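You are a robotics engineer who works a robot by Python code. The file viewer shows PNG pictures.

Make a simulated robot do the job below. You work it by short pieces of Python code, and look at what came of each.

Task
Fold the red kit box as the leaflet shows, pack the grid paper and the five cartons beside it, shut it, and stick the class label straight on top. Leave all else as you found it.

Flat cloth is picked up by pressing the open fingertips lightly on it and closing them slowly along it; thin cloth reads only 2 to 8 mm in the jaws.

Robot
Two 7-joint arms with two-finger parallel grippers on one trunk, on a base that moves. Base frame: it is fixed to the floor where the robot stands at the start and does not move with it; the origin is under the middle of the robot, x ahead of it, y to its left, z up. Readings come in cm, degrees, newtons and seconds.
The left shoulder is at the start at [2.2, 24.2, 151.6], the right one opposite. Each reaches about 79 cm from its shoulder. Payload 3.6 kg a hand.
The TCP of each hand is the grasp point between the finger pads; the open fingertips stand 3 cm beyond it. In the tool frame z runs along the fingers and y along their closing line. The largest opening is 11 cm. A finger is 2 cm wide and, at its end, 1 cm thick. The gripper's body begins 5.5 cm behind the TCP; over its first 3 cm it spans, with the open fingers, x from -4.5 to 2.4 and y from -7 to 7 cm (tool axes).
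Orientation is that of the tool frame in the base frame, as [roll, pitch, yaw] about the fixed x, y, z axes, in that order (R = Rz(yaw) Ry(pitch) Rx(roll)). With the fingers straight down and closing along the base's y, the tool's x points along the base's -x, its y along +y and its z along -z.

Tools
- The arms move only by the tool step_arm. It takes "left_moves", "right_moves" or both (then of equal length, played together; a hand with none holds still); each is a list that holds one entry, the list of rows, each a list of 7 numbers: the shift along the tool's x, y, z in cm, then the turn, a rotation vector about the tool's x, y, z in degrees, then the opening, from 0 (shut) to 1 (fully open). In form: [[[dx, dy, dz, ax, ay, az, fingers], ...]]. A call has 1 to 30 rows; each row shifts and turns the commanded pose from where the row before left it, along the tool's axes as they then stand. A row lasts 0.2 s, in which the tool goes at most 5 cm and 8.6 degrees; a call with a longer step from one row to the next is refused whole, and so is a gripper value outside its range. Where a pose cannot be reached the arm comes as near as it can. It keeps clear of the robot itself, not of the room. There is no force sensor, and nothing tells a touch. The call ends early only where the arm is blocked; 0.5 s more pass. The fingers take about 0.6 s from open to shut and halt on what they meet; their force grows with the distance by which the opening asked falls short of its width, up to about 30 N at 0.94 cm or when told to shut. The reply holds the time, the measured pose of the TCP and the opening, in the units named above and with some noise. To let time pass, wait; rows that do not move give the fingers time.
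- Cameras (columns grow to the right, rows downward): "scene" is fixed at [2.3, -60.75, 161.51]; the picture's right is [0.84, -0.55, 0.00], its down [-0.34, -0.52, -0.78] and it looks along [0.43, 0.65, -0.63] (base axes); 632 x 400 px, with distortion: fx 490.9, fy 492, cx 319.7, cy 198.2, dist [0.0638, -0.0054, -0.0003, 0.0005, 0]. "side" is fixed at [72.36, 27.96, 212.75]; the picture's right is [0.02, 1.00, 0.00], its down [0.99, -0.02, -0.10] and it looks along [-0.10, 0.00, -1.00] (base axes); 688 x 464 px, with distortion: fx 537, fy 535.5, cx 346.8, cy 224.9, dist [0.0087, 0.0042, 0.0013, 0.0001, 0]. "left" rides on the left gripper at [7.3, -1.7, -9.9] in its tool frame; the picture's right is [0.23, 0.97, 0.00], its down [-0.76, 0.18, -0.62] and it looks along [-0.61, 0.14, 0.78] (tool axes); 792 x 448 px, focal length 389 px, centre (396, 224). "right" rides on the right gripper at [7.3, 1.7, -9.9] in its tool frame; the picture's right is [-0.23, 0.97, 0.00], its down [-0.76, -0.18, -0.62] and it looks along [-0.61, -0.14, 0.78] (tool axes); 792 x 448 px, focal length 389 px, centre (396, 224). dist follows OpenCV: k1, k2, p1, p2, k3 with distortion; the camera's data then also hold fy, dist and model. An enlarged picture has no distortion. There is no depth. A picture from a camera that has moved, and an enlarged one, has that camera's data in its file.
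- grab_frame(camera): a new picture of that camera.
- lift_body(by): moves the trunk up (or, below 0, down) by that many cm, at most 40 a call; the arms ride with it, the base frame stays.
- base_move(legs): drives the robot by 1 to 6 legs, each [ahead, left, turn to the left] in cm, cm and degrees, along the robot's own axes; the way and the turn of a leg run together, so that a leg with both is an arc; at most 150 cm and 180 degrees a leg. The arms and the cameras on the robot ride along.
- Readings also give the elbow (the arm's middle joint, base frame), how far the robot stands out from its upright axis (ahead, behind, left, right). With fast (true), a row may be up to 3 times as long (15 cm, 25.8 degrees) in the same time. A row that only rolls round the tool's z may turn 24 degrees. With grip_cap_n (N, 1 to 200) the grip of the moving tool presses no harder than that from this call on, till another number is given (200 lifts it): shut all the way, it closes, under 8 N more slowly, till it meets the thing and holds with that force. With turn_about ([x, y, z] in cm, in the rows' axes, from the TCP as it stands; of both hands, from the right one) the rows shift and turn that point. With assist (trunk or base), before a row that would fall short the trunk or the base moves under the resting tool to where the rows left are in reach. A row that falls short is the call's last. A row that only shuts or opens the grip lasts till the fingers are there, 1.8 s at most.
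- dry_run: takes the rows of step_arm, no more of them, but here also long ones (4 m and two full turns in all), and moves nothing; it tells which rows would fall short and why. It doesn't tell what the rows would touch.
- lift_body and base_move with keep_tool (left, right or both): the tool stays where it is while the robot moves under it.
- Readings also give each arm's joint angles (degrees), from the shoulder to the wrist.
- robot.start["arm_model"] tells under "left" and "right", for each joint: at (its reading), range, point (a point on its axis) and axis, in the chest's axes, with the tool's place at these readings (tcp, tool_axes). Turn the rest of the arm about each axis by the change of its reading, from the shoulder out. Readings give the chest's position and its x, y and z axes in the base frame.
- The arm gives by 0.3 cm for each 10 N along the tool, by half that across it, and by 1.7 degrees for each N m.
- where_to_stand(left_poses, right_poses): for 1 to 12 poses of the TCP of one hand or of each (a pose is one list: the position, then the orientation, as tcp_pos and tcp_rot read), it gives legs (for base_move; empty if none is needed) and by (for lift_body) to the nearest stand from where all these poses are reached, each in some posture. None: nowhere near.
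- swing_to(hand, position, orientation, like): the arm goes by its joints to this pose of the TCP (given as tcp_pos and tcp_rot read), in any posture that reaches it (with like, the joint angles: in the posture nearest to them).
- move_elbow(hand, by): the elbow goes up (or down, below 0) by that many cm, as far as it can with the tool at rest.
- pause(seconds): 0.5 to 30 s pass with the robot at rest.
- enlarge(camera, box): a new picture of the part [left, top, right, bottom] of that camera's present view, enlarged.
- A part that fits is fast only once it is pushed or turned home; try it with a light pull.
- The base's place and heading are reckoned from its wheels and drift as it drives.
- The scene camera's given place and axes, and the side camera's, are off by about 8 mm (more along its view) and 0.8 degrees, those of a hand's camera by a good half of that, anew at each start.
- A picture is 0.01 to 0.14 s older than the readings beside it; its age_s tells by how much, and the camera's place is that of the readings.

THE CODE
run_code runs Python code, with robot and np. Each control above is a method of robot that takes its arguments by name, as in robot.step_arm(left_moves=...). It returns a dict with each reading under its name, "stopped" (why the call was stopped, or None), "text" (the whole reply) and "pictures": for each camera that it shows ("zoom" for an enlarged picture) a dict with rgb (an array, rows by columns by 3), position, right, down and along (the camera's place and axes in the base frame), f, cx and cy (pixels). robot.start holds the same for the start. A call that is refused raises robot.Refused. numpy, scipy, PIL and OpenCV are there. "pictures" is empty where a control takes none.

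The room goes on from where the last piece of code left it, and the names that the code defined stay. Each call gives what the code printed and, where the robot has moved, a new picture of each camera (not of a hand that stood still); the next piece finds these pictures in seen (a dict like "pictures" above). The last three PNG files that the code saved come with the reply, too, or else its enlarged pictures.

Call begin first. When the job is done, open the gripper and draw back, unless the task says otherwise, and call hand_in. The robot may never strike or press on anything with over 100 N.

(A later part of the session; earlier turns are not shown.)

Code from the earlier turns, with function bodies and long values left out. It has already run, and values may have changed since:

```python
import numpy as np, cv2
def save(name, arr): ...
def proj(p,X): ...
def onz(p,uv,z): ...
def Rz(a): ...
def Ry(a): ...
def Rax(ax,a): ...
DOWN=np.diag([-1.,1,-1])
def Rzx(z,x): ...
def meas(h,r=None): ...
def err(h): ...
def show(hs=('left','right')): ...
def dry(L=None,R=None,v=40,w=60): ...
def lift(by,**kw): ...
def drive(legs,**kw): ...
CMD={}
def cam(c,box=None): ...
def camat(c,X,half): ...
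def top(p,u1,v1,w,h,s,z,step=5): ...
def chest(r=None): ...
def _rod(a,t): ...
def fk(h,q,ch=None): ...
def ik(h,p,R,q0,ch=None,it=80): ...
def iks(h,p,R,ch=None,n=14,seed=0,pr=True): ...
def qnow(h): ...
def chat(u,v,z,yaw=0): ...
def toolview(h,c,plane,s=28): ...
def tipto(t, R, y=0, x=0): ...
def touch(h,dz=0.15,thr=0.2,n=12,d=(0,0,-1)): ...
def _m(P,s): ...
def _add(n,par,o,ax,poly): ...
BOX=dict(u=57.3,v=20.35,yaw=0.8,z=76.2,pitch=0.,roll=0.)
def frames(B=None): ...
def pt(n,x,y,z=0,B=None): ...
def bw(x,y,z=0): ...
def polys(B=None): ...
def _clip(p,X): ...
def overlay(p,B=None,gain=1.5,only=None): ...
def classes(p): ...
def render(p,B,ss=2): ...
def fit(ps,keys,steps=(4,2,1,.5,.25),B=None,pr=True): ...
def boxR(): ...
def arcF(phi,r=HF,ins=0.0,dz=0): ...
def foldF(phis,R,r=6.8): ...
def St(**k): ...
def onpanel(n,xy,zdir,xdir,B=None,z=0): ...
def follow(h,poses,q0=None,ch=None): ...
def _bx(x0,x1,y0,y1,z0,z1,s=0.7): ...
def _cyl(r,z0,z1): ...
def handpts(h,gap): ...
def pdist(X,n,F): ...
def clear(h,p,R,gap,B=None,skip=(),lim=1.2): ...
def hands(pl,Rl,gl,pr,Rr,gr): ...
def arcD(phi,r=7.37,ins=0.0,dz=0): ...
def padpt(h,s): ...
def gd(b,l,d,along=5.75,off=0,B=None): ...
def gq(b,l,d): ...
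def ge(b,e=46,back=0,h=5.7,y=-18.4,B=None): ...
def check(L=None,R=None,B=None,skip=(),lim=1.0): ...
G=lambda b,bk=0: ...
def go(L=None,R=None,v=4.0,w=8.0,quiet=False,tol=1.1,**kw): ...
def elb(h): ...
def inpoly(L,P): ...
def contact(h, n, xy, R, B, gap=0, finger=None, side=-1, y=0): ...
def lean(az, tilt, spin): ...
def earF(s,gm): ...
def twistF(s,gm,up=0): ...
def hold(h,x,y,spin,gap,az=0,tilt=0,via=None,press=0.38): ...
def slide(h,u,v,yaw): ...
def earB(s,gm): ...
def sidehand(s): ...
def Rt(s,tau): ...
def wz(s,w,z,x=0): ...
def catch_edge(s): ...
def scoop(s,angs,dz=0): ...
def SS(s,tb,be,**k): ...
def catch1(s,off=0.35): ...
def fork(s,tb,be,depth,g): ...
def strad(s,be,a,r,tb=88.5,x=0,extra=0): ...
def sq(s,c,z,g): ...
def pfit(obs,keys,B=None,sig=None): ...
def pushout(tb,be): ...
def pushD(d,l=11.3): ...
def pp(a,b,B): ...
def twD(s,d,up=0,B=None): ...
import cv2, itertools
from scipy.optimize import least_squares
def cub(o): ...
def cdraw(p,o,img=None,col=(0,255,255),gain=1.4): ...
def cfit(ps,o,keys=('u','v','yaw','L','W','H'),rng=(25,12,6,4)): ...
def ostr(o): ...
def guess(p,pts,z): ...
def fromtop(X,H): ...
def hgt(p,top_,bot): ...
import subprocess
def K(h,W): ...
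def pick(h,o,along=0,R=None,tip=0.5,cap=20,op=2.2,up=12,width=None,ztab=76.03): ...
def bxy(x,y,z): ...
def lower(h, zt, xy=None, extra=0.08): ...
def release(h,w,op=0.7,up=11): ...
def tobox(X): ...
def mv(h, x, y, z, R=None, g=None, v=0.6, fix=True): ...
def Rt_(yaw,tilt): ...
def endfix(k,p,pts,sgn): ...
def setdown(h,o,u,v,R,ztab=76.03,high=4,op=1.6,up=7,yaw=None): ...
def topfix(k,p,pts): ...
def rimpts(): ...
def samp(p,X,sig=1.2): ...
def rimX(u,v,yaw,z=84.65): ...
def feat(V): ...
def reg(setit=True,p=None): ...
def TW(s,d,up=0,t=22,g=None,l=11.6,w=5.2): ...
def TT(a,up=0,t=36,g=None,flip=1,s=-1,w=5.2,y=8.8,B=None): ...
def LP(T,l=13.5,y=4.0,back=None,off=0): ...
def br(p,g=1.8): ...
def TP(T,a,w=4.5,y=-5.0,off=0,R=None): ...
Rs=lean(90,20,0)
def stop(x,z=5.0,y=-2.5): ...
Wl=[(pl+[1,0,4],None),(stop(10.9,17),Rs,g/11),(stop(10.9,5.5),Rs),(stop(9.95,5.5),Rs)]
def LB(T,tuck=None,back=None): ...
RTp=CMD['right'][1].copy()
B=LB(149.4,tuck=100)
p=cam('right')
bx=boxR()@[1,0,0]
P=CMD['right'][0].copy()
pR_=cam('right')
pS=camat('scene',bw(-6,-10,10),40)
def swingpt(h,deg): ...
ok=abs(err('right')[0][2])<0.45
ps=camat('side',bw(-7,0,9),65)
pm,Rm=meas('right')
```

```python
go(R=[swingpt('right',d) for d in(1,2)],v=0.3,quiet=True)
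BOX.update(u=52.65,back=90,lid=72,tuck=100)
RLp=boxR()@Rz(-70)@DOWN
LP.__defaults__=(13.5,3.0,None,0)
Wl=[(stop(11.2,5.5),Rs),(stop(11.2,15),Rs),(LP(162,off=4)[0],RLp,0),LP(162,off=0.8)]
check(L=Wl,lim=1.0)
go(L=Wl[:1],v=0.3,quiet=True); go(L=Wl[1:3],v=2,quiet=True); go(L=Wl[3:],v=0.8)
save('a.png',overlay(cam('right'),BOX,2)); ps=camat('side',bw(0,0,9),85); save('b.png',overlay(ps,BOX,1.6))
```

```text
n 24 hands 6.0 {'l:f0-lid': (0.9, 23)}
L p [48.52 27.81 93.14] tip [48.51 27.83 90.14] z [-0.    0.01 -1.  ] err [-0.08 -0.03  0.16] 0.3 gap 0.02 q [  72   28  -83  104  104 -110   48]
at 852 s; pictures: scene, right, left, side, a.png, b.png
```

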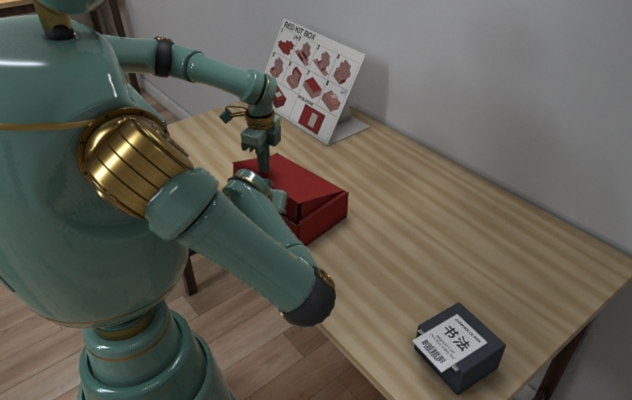

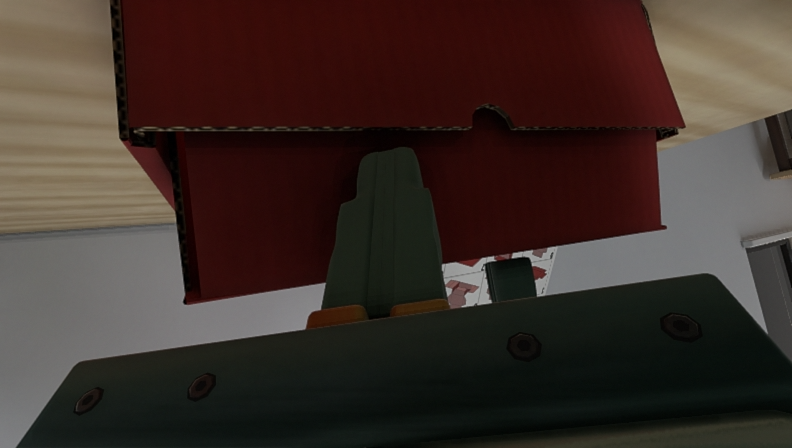

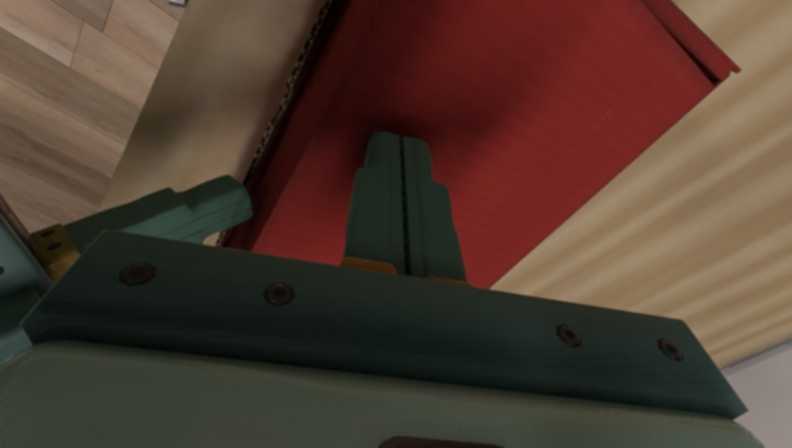

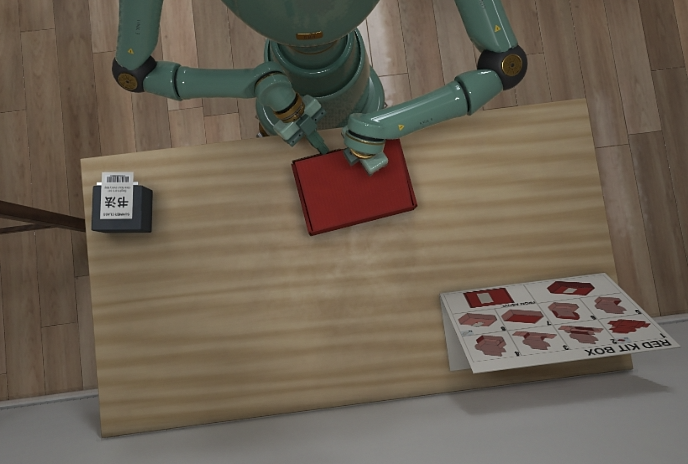

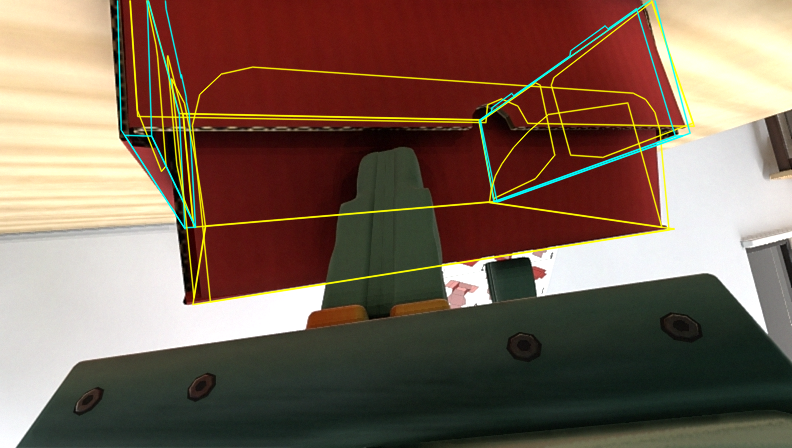

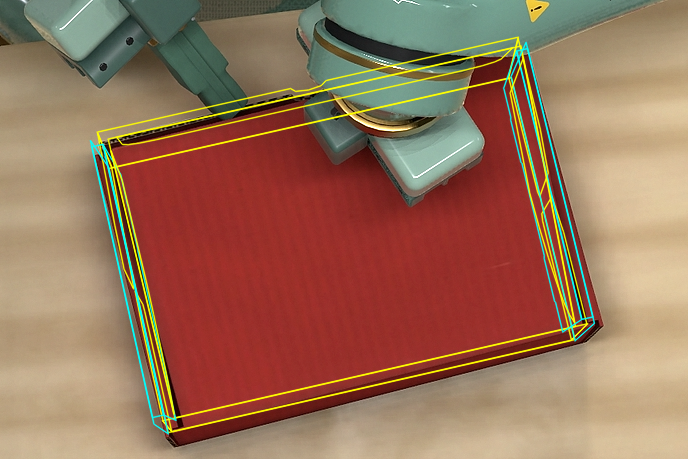

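```python
BOX.update(u=53.3,v=25.6,yaw=7.7); RLp=CMD['left'][1].copy()
LP.__defaults__=(14.0,2.0,None,0)
go(L=[LP(162,off=0.25)],v=0.4,quiet=True)
P,R=CMD['right'][:2]
go(R=[(P-bx*1.0+[0,0,0.3],R)],v=0.2,quiet=True); go(R=[(P-bx*3.5+boxR()@[0,-5,3],R)],v=1,quiet=True)
save('a.png',br(cam('right'),2))
go(L=[LP(T) for T in np.arange(163,175.1,1.5)],v=0.3)
save('b.png',br(cam('right'),2)); ps=camat('side',bw(0,0,9),85); save('c.png',overlay(ps,LB(175,tuck=92),1.6))
```

```text
L p [47.81 26.99 89.17] tip [47.81 27.   86.17] z [-0.  0. -1.] err [-0.05  0.11  0.16] 0.3 gap 0.02 q [  67   26  -84  101   97 -106   46]
at 861 s; pictures: scene, right, left, side, a.png, b.png, c.png
```

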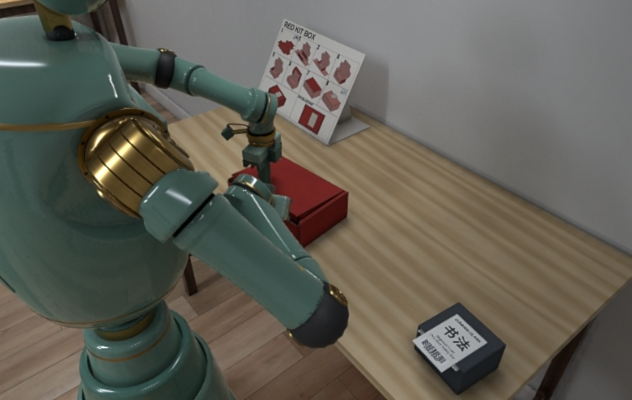

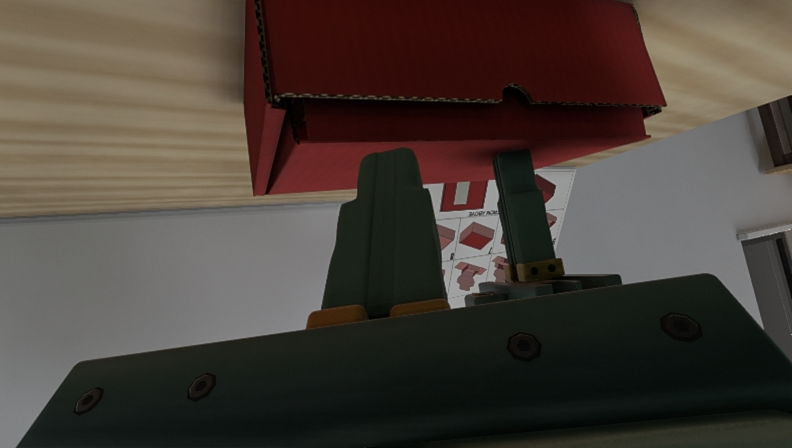

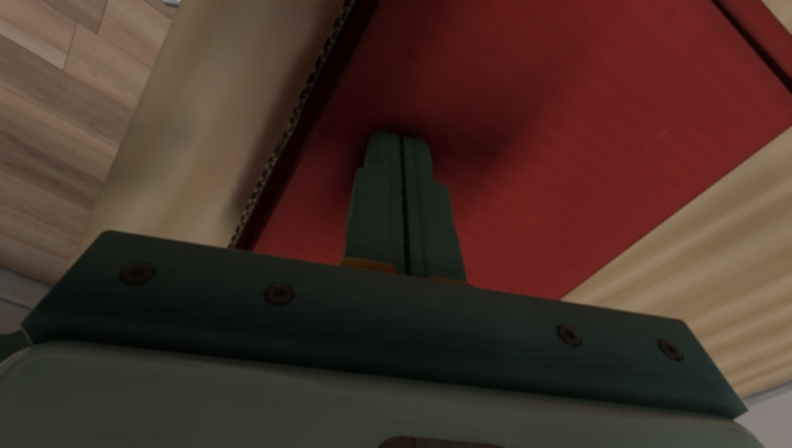

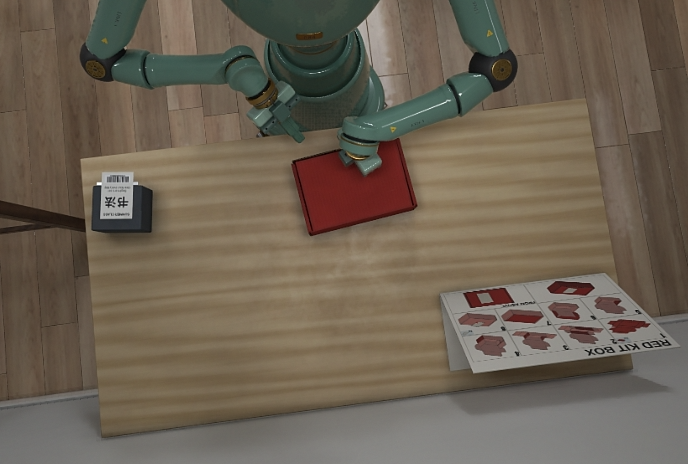

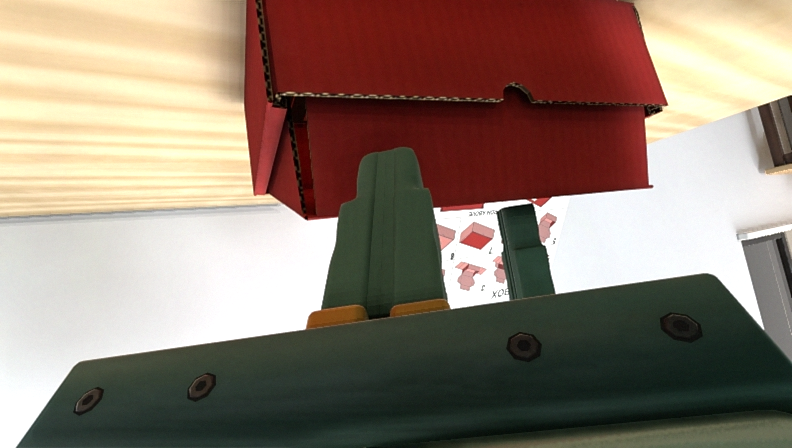

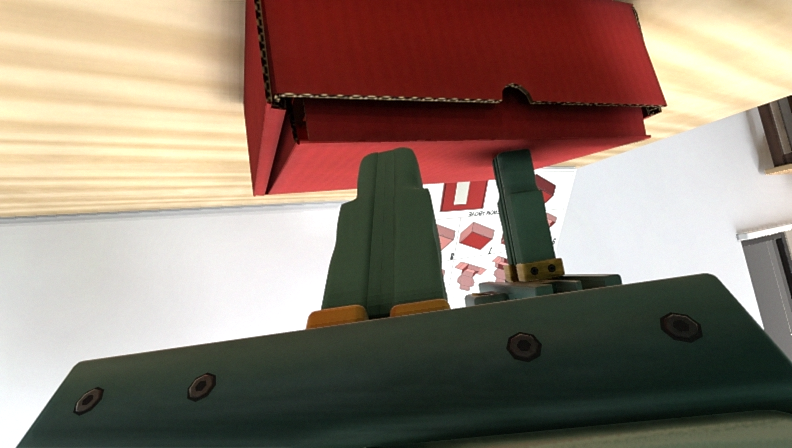

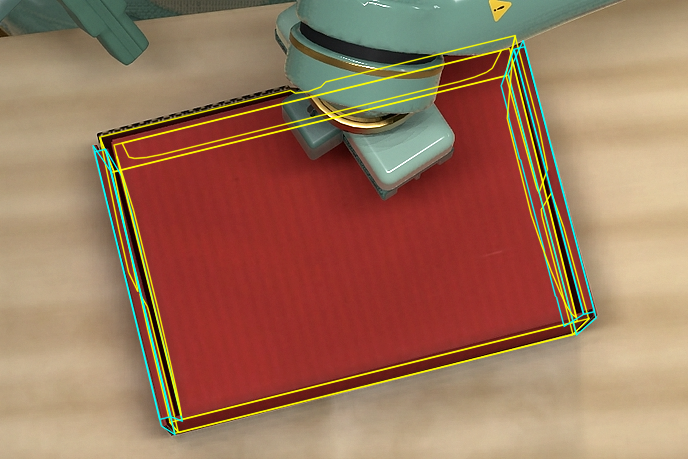

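```python
for T in(177,178.5,179.5,180.5,181.3,182):
    go(L=[LP(T)],v=0.2,quiet=True); m=meas('left')[0]; print(T,'tip z %.2f'%(m[2]-3),'err',err('left')[0])
    if err('left')[0][2]>0.42: break
save('a.png',br(cam('right'),2)); save('b.png',br(camat('scene',bw(0,-6,8),60),1.8))
```

```text
177 tip z 85.53 err [-0.1   0.23  0.05]
178.5 tip z 85.23 err [-0.04  0.18  0.15]
179.5 tip z 84.81 err [ 0.01  0.17 -0.  ]
180.5 tip z 84.74 err [0.1  0.23 0.17]
181.3 tip z 84.70 err [0.1  0.23 0.31]
182 tip z 84.65 err [0.01 0.23 0.41]
at 864 s; pictures: scene, left, side, a.png, b.png
```

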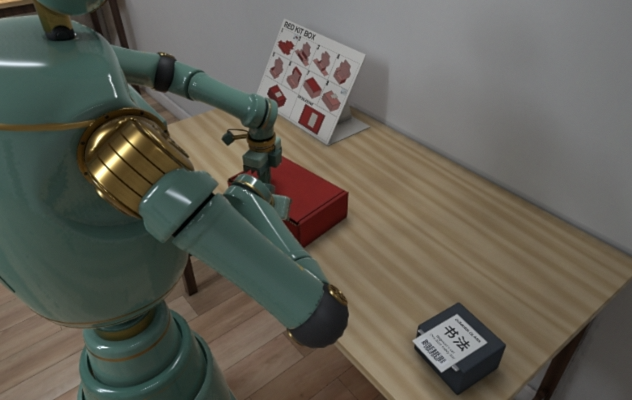

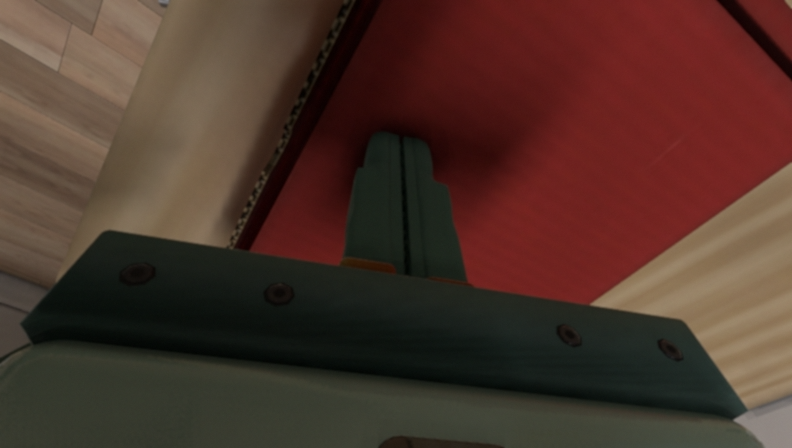

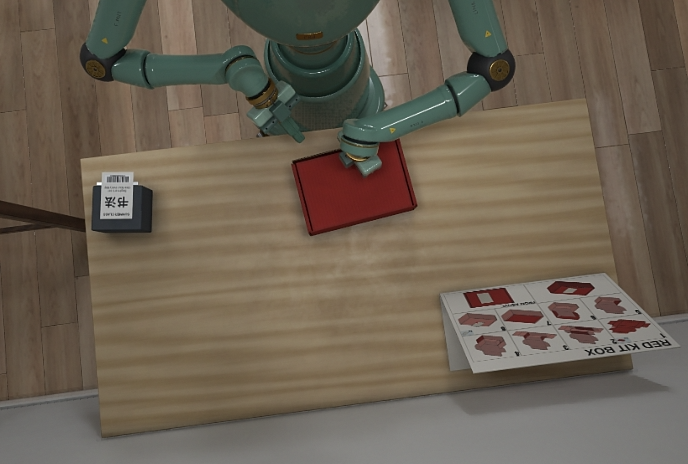

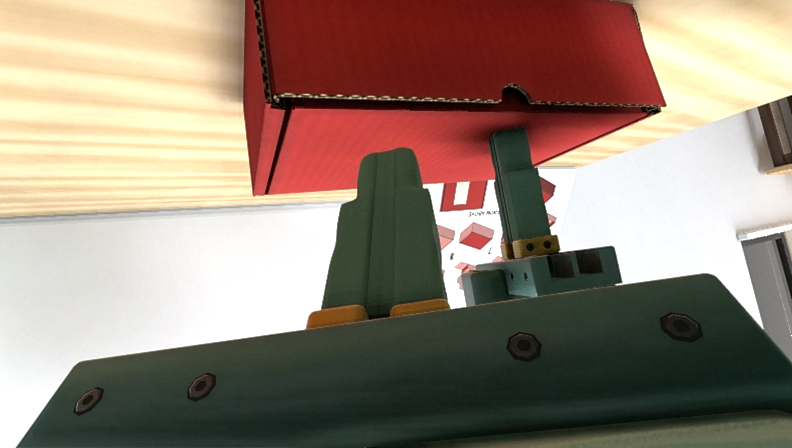

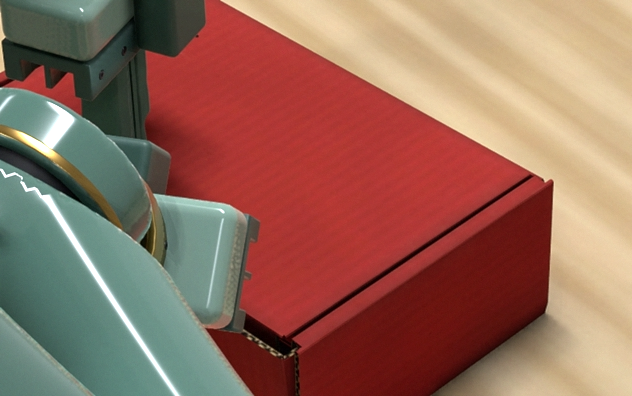

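```python
BOX.update(back=90,lid=90,tuck=89,front=84.5)
def FP(a,off=0,y=-5):
    B=St(front=a); p=contact('right','front',(-8.7-6.6,y),RTp,B,side=-1)
    return p-off*frames(B)['front'][0][:,2],RTp
W=[(FP(84.5,2.5)[0]+[0,0,2],RTp),FP(84.5,1.0)]
check(R=W+[FP(90)],lim=1.0)
go(R=W,v=1,quiet=True)
ims=[]
for a,off in((85,0),(88,0),(90,0),(90,-0.25)):
    go(R=[FP(a,off)],v=0.2,quiet=True); print(a,off,err('right')[0]@boxR(),err('left')[0])
    ims.append(br(camat('side',bw(-8.7,-10,8),25),1.8)[80:380])
save('a.png',np.vstack([np.hstack(ims[:2]),np.hstack(ims[2:])]))
```

```text
n 9 hands 4.4 {'r:f1-front': (0.1, 8), 'r:f0-front': (0.0, 8), 'r:f0-tuck': (0.6, 8)}
85 0 [-0.17  0.11  0.14] [0.01 0.22 0.4 ]
88 0 [-0.12  0.26  0.21] [0.01 0.22 0.4 ]
90 0 [-0.12  0.19  0.15] [0.01 0.22 0.4 ]
90 -0.25 [-0.02  0.15  0.11] [0.01 0.22 0.4 ]
at 870 s; pictures: scene, right, side, a.png
```

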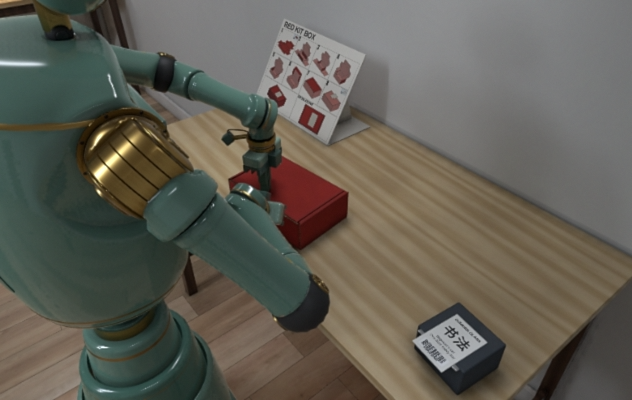

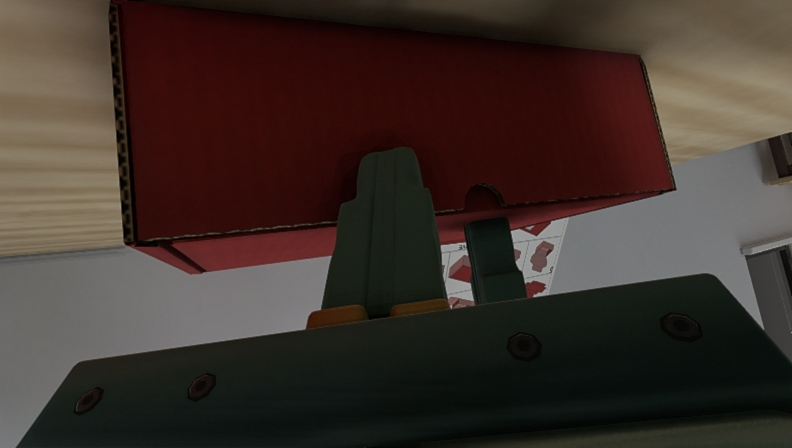

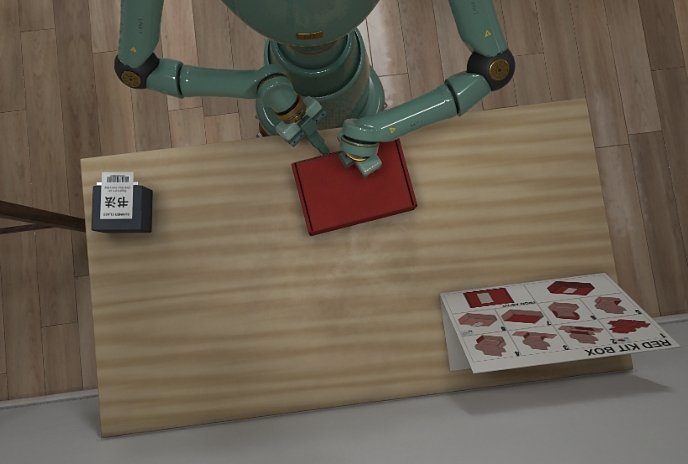

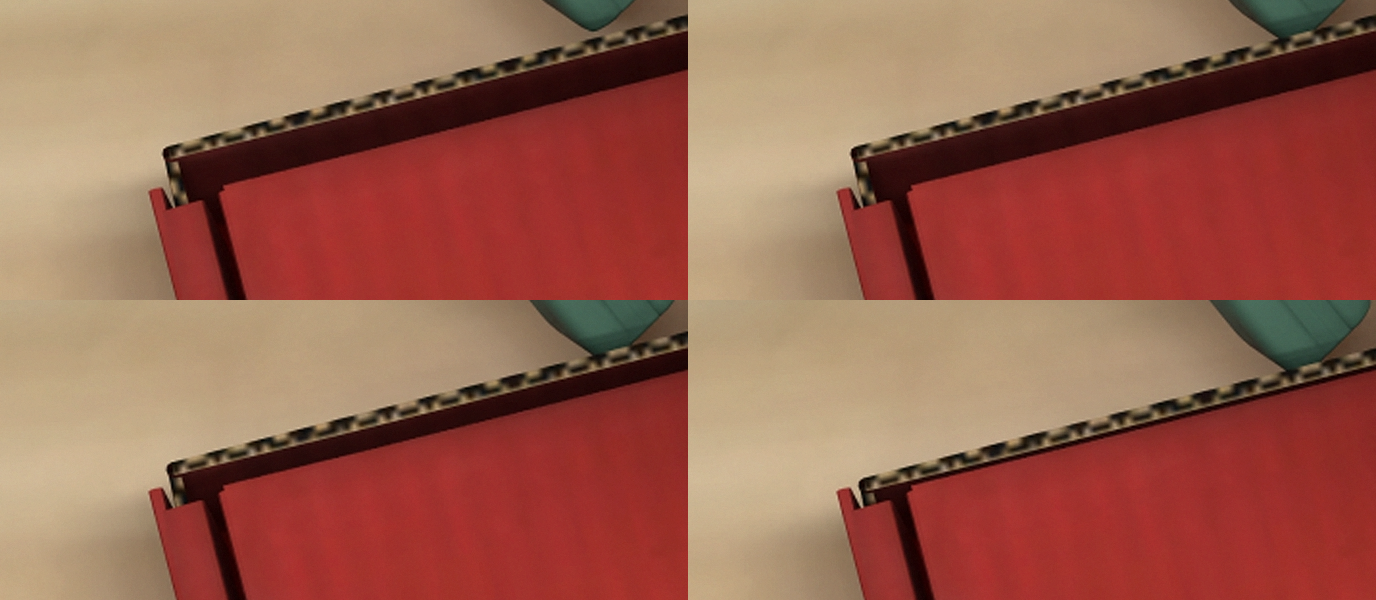

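```python
go(R=[FP(90,-0.42)],v=0.1,quiet=True); ims=[br(camat('side',bw(-8.7,-10,8),25),1.8)[80:380]]
go(R=[FP(84.5,1.0)],v=0.2,quiet=True); ims.append(br(camat('side',bw(-8.7,-10,8),25),1.8)[80:380])
go(R=[(FP(84.5,3.5)[0]+boxR()@[0,-4,3.5],RTp)],v=1,quiet=True)
a0=cam('right')
P=CMD['left'][0].copy()
go(L=[(P+[0,0,1.5],None)],v=0.15,quiet=True); go(L=[(P+[0,0,5],None)],v=0.8,quiet=True)
robot.pause(seconds=3)
ims.append(br(camat('side',bw(-8.7,-10,8),25),1.8)[80:380]); ims.append(ims[-1]*0)
save('a.png',np.vstack([np.hstack(ims[:2]),np.hstack(ims[2:])]))
save('b.png',np.vstack([br(a0,2)[:300],br(cam('right'),2)[:300]]))
```

```text
at 882 s; pictures: scene, right, left, side, a.png, b.png
```

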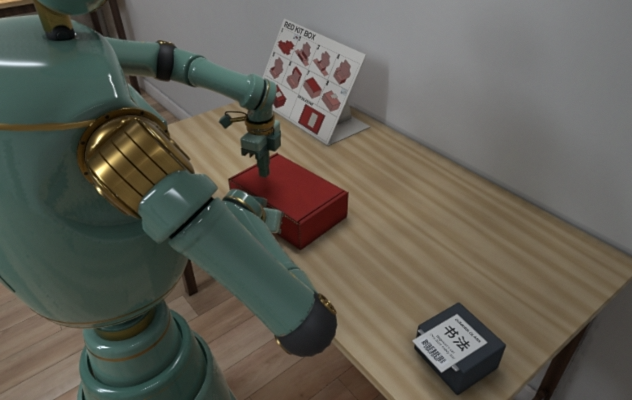

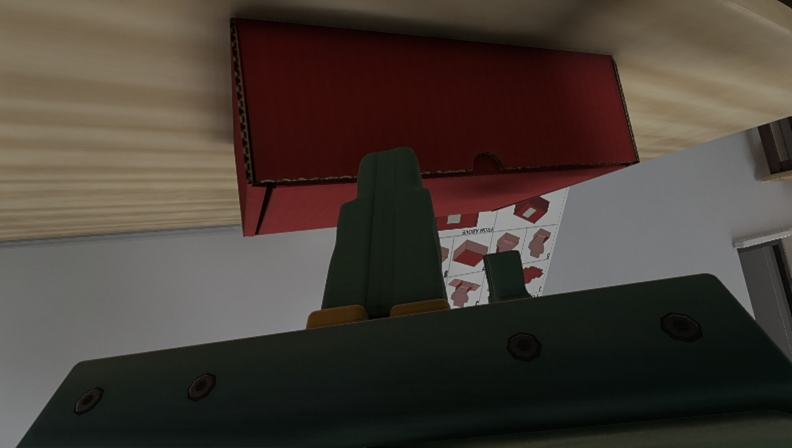

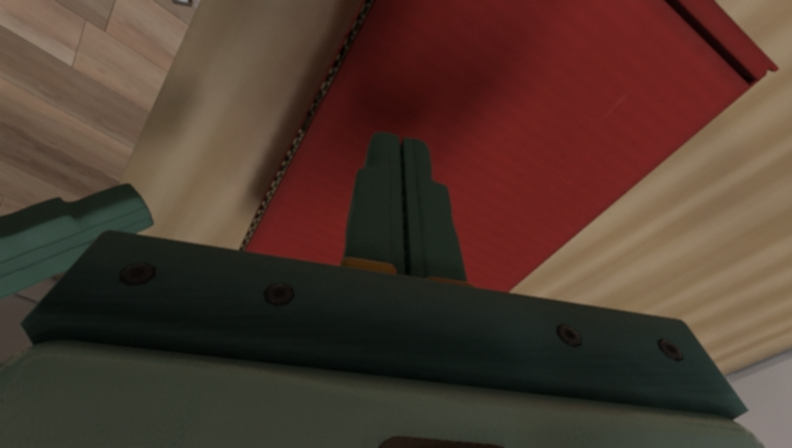

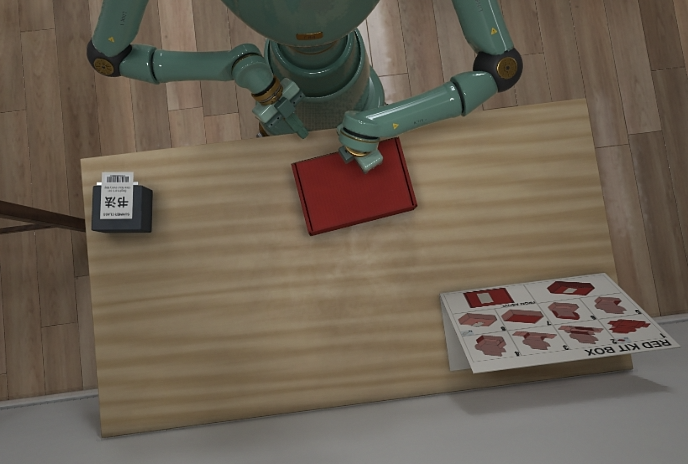

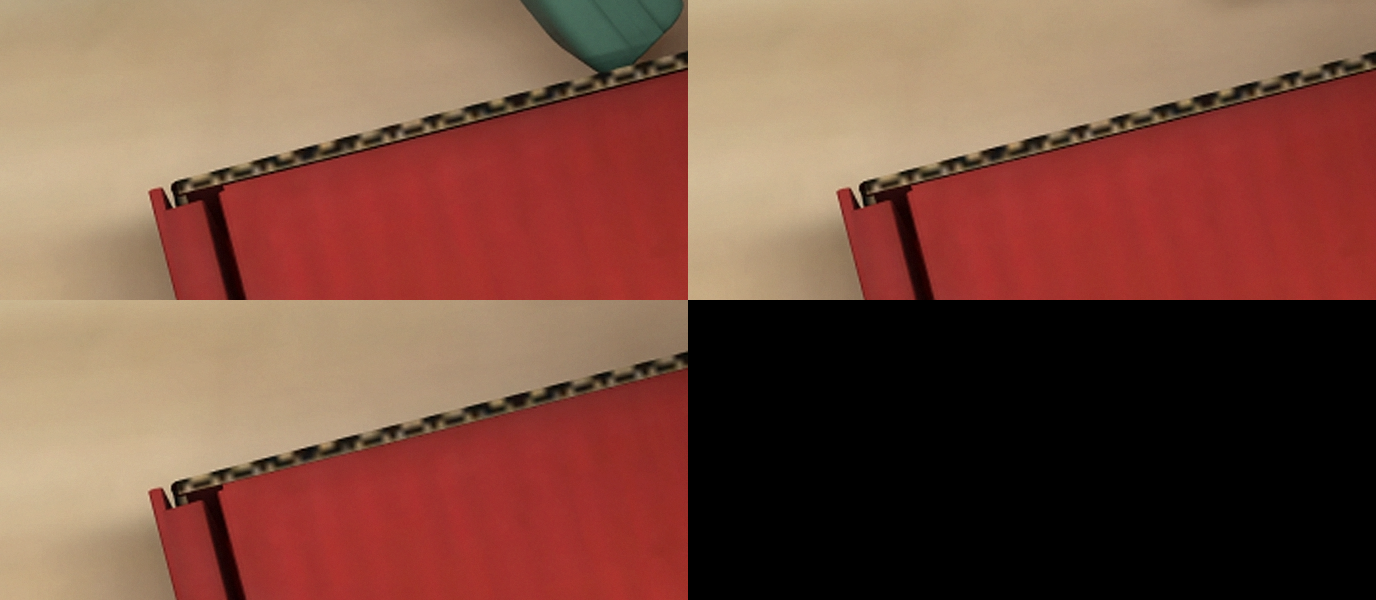

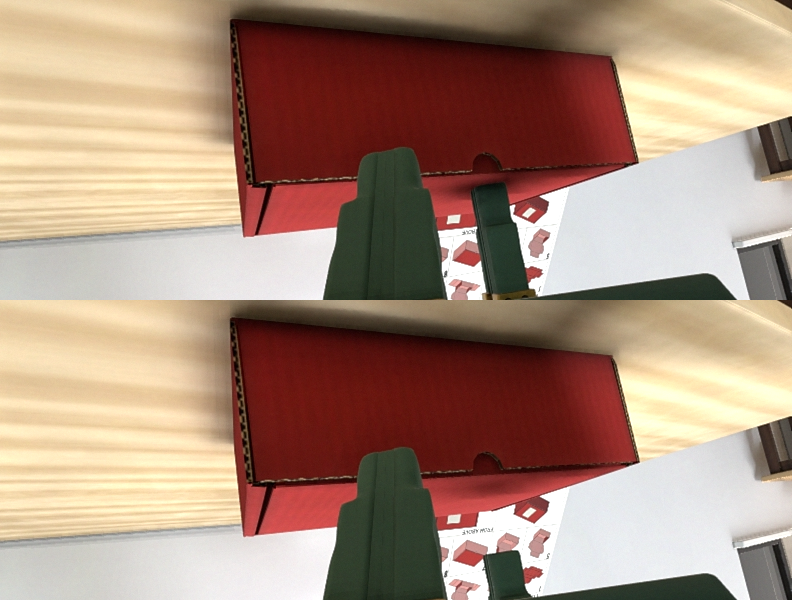

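```python
go(L=[(np.array([47,40,100.]),RLp),(np.array([42,56,100.]),DOWN)],R=[(CMD['right'][0]+[0,-3,4],RTp),(np.array([42,-8,98.]),DOWN)],v=3,w=7)
pl=cam('scene',[250,15,370,150]); save('a.png',br(pl,1.4))
pl2=cam('scene',[290,95,340,142]); save('b.png',br(pl2,1.4))
pl3=cam('side',[450,280,540,345]); save('c.png',br(pl3,1.6)[::-1,::-1])
```

```text
L p [ 42.08  56.22 100.06] tip [42.08 56.22 97.06] z [-0. -0. -1.] err [0.08 0.22 0.06] 0.1 gap 0.02 q [  75   82  -79  124  114 -101   74]
R p [41.81 -7.88 97.99] tip [41.82 -7.86 94.99] z [ 0.    0.01 -1.  ] err [-0.19  0.12 -0.01] 0.3 gap 0.0 q [  64   62  -70  127  111 -112   98]
at 886 s; pictures: scene, right, left, side, a.png, b.png, c.png
```

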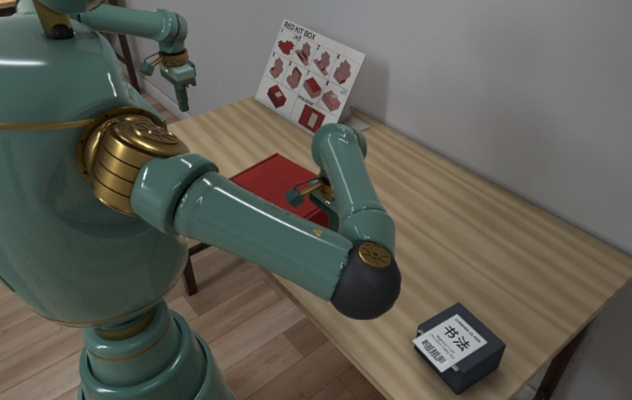

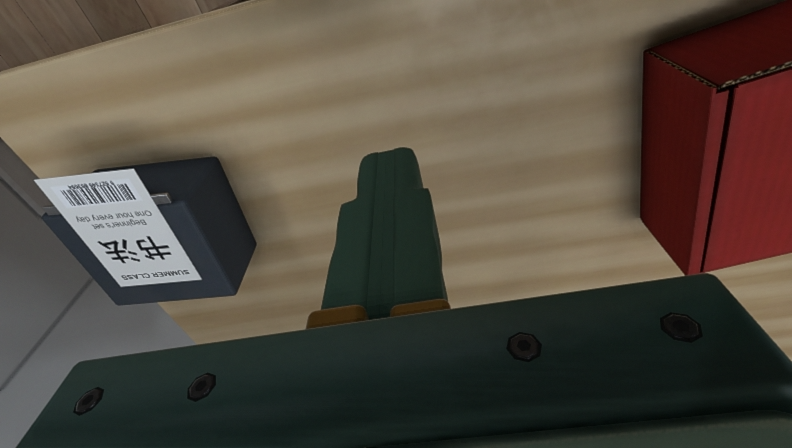

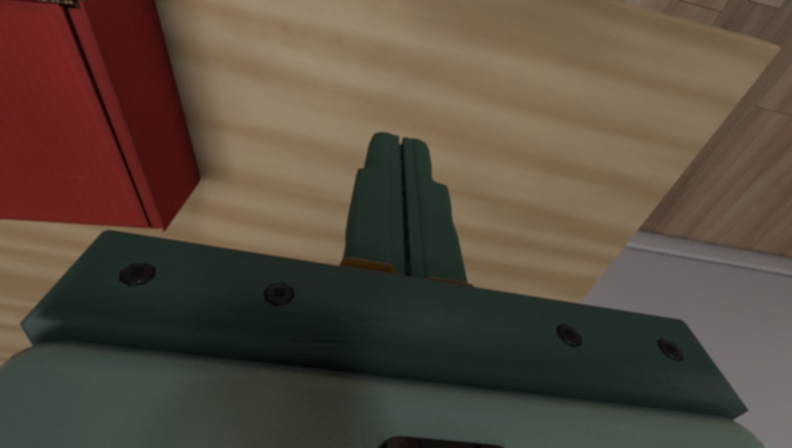

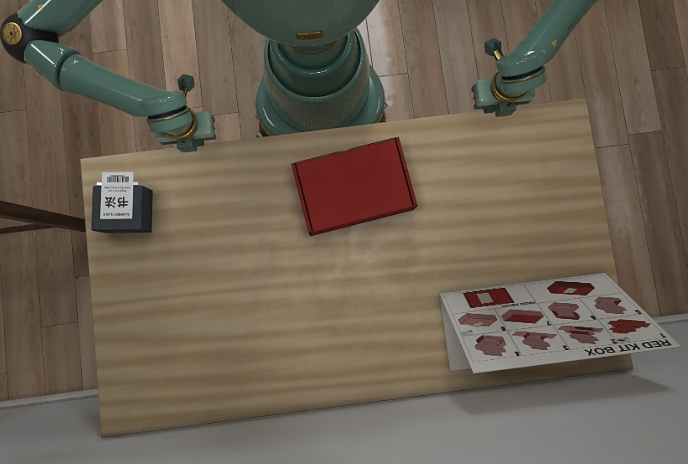

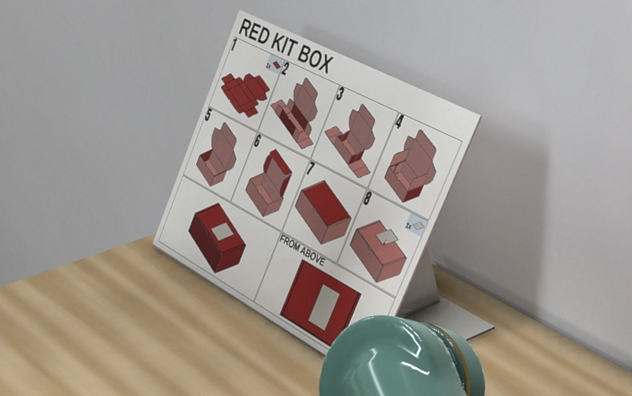

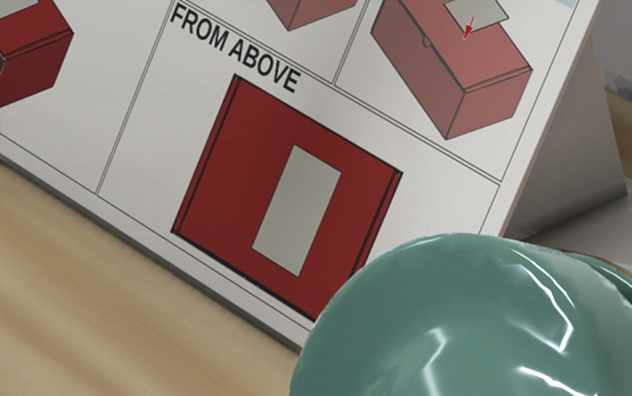

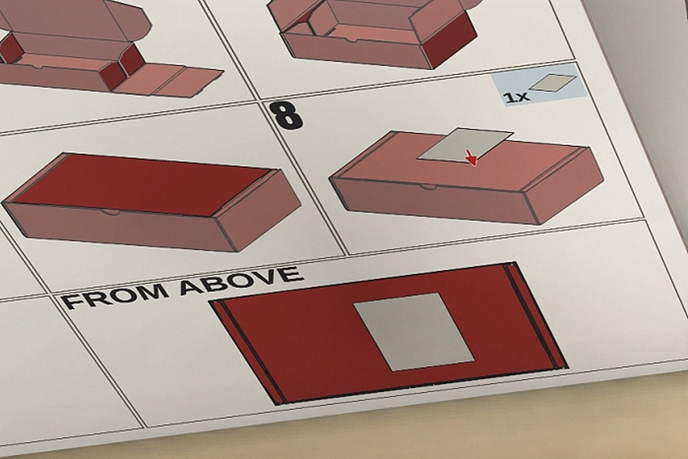

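```python
H=cv2.getPerspectiveTransform(np.float32([(210,301),(516,262),(568,367),(276,405)]),np.float32([(8.83,13.38),(8.83,-13.38),(-8.83,-13.38),(-8.83,13.38)]))
q=cv2.perspectiveTransform(np.float32([[(353,303),(439,293),(474,361),(392,371)]]),H)[0]; print(q,q.mean(0))
pa=camat('scene',[49,-32,82],50); save('a.png',br(pa,1.4))
pb=camat('side',[49,-32,82],45); save('b.png',br(pb,1.4))
pc=camat('right',[49,-32,82],115); save('c.png',br(pc,1.4))
```

```text
[[ 5.76  1.87]
 [ 5.61 -5.68]
 [-5.84 -5.56]
 [-5.74  1.87]] [-0.05 -1.88]
at 886 s; pictures: a.png, b.png, c.png
```

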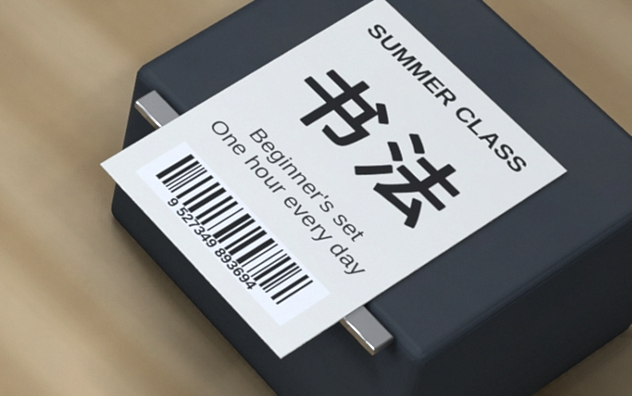

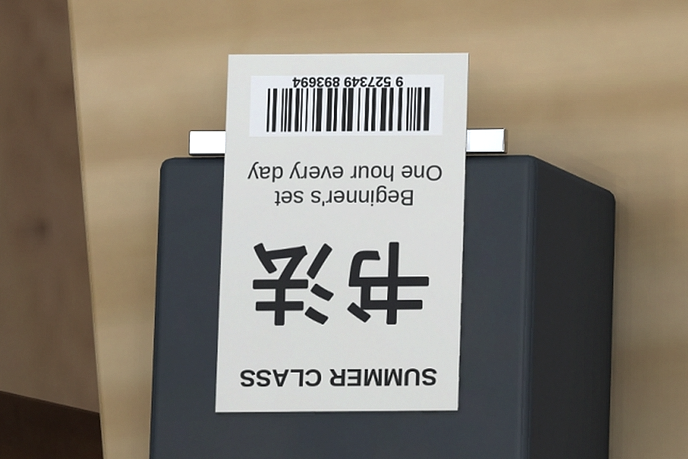

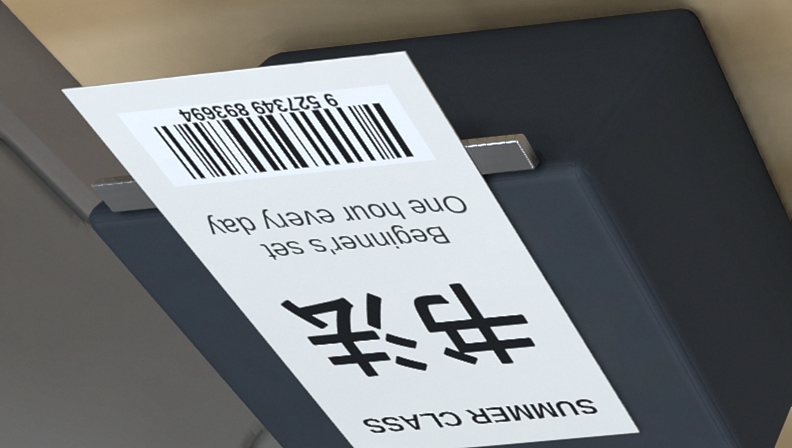

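```python
print(subprocess.run("grep -h -A7 '^def tri(\\|^def Rzx\\|^def Rzy' lib*.py | cut -c1-200",shell=True,capture_output=True,text=True).stdout)
def tri_(obs):
    X0=np.ravel(onz(obs[0][0],obs[0][1],83.1))
    s_=least_squares(lambda X:np.concatenate([(np.ravel(proj(p,X))-q)*np.linalg.norm(p['position']-X)/p['f'] for p,q in obs]),X0); return s_.x,np.abs(s_.fun).max()
for n,obs in(('nL',[(pa,(100,165)),(pb,(469,53)),(pc,(407,52))]),('nR',[(pa,(282,358)),(pb,(229,54)),(pc,(62,90))]),('fL',[(pb,(458,410)),(pc,(639,432))]),('fR',[(pa,(567,171)),(pb,(216,412))])): print(n,tri_(obs))
drive([[-11.5,-11.5,1.2]]); lift(-5)
```

```text
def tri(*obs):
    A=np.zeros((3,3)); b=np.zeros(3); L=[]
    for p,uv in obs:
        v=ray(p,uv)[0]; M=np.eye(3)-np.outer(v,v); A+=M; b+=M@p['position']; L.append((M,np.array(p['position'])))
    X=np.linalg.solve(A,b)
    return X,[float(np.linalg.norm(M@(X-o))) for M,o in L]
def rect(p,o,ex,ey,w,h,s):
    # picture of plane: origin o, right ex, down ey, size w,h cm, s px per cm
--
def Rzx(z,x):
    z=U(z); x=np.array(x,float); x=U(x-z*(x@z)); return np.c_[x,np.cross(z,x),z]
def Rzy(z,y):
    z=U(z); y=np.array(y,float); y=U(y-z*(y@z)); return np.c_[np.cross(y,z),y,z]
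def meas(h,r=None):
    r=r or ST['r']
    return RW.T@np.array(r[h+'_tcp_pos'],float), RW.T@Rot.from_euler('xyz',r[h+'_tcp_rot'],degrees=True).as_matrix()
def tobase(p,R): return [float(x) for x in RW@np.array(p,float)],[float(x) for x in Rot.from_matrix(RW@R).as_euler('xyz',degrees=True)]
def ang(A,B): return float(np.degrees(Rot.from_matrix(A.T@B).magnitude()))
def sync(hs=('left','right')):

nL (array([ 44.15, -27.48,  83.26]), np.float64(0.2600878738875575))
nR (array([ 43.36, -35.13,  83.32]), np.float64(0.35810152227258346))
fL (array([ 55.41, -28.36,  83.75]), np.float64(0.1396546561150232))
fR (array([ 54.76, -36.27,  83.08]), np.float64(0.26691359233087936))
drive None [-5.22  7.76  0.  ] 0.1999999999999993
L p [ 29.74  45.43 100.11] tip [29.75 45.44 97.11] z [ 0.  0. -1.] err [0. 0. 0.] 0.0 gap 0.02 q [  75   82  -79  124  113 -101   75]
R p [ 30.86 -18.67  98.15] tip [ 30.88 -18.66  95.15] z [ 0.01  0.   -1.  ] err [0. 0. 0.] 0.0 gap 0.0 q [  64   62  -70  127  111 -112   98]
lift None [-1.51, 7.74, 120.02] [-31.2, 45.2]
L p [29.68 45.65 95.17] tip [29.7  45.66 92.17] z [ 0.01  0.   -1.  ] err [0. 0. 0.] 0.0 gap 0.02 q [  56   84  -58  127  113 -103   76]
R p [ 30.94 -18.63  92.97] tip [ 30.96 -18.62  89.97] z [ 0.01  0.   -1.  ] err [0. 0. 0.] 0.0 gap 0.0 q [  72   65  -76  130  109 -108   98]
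at 889 s; pictures: scene, right, left, side
```

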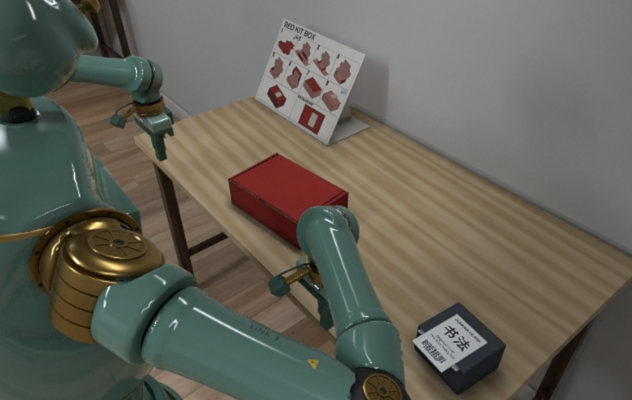

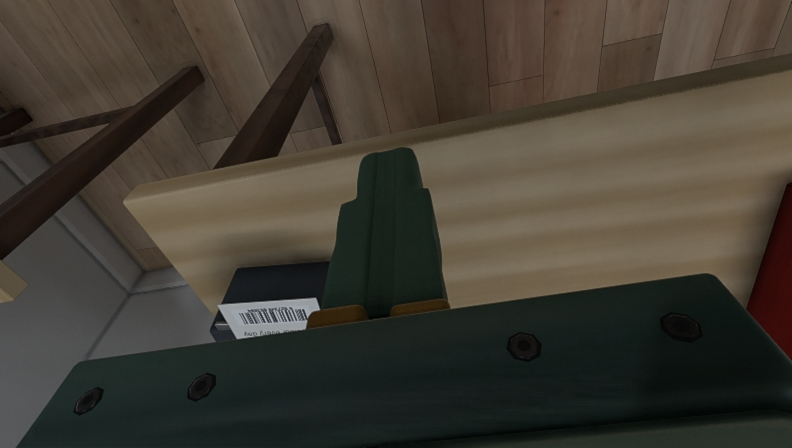

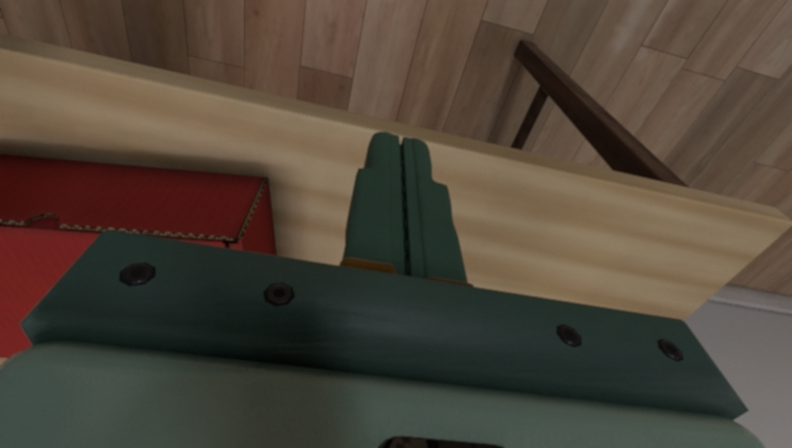

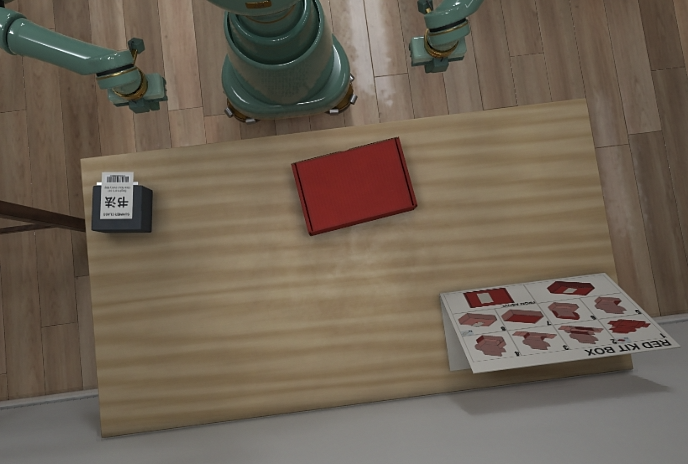

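```python
LB_N=np.array([43.75,-31.3,83.2]); LYAW=-5.9
def RH(yaw,pitch=0,side=1): return Rz(yaw)@Ry(pitch)@Rzx([1,0,0],[0,side,0])
for side in(1,-1):
    R1=RH(LYAW,0,side); R2=RH(7.7,7,side)
    mid=Rz(LYAW)@Ry(45)@Rzx([1,0,0],[0,side*.7,-.7])
    W=[(tipto([36,-28,92],mid),mid),(tipto(LB_N-R1[:,2]*5,R1),R1),(tipto(LB_N+R1[:,2]*1.7,R1),R1),(tipto(LB_N+[0,0,7],R1),R1),(tipto(bw(-4.1,-1.9,13),R2),R2),(tipto(bw(-4.1,-1.9,9.6),R2),R2),(tipto(bw(-9,-1.9,10.2),R2),R2)]
    print(side); dry(R=W)
print(subprocess.run("grep -h -A12 '^def follow' lib*.py | cut -c1-200",shell=True,capture_output=True,text=True).stdout)
```

```text
1
right hand would fall short: row 8 (row 8: the arm would meet the robot's body; short by 6.8 cm and 2.0 degrees; another posture of the arm reaches the last pose; with assist the robot looks for a place from which the rows are in reach)
-1
every row is in reach
at 889 s; pictures: scene, side
```

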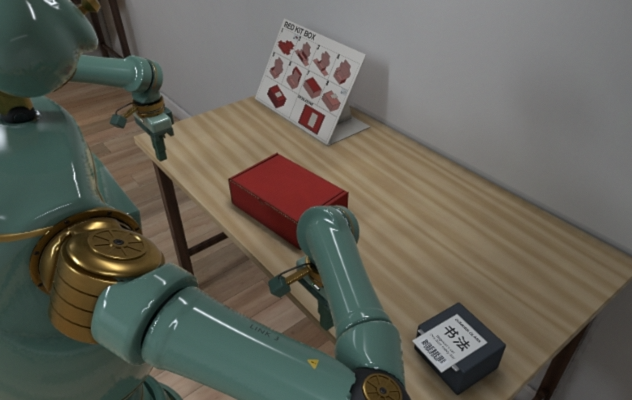

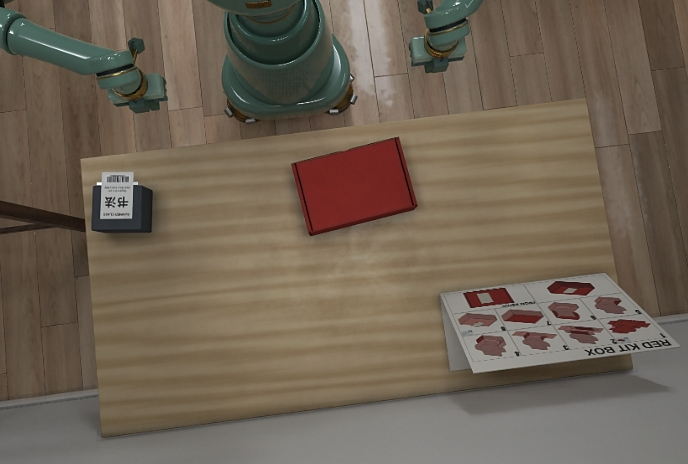

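```python
side=-1; R1=RH(LYAW,0,side); mid=Rz(LYAW)@Ry(45)@Rzx([1,0,0],[0,side*.7,-.7])
go(R=[(tipto([35,-27,91],mid),mid,2.6/11)],v=3,w=7,quiet=True); print(elb('right'))
go(R=[(tipto(LB_N-R1[:,2]*6+[0,0,2],R1),R1),(tipto(LB_N-R1[:,2]*3,R1),R1)],v=1.5,w=6,grip_cap_n=10); print(elb('right'))
p1r=cam('right'); save('a.png',br(cam('right',[250,40,650,266]),1.6))
pb2=camat('side',[46,-32,82],50); save('b.png',br(pb2,1.4))
for X in([44.15,-27.48,83.2],[43.36,-35.13,83.2]): print(proj(p1r,np.array(X)))
```

```text
DRY 0 9 right hand would fall short: row 7, 8 (row 7: joint 4 at its end (1 is at the shoulder); short by 0.4 cm and 3.0 degrees; the last pose is in reach with the trunk moved by 5.0 cm; with assist the robot looks for a place from which the rows are in reach)
Traceback (most recent call last):
  File "code178", line 2, in <module>
    go(R=[(tipto([35,-27,91],mid),mid,2.6/11)],v=3,w=7,quiet=True); print(elb('right'))
    ~~^^^^^^^^^^^^^^^^^^^^^^^^^^^^^^^^^^^^^^^^^^^^^^^^^^^^^^^^^^^^
Stop: dry
at 889 s; pictures: scene, side
```

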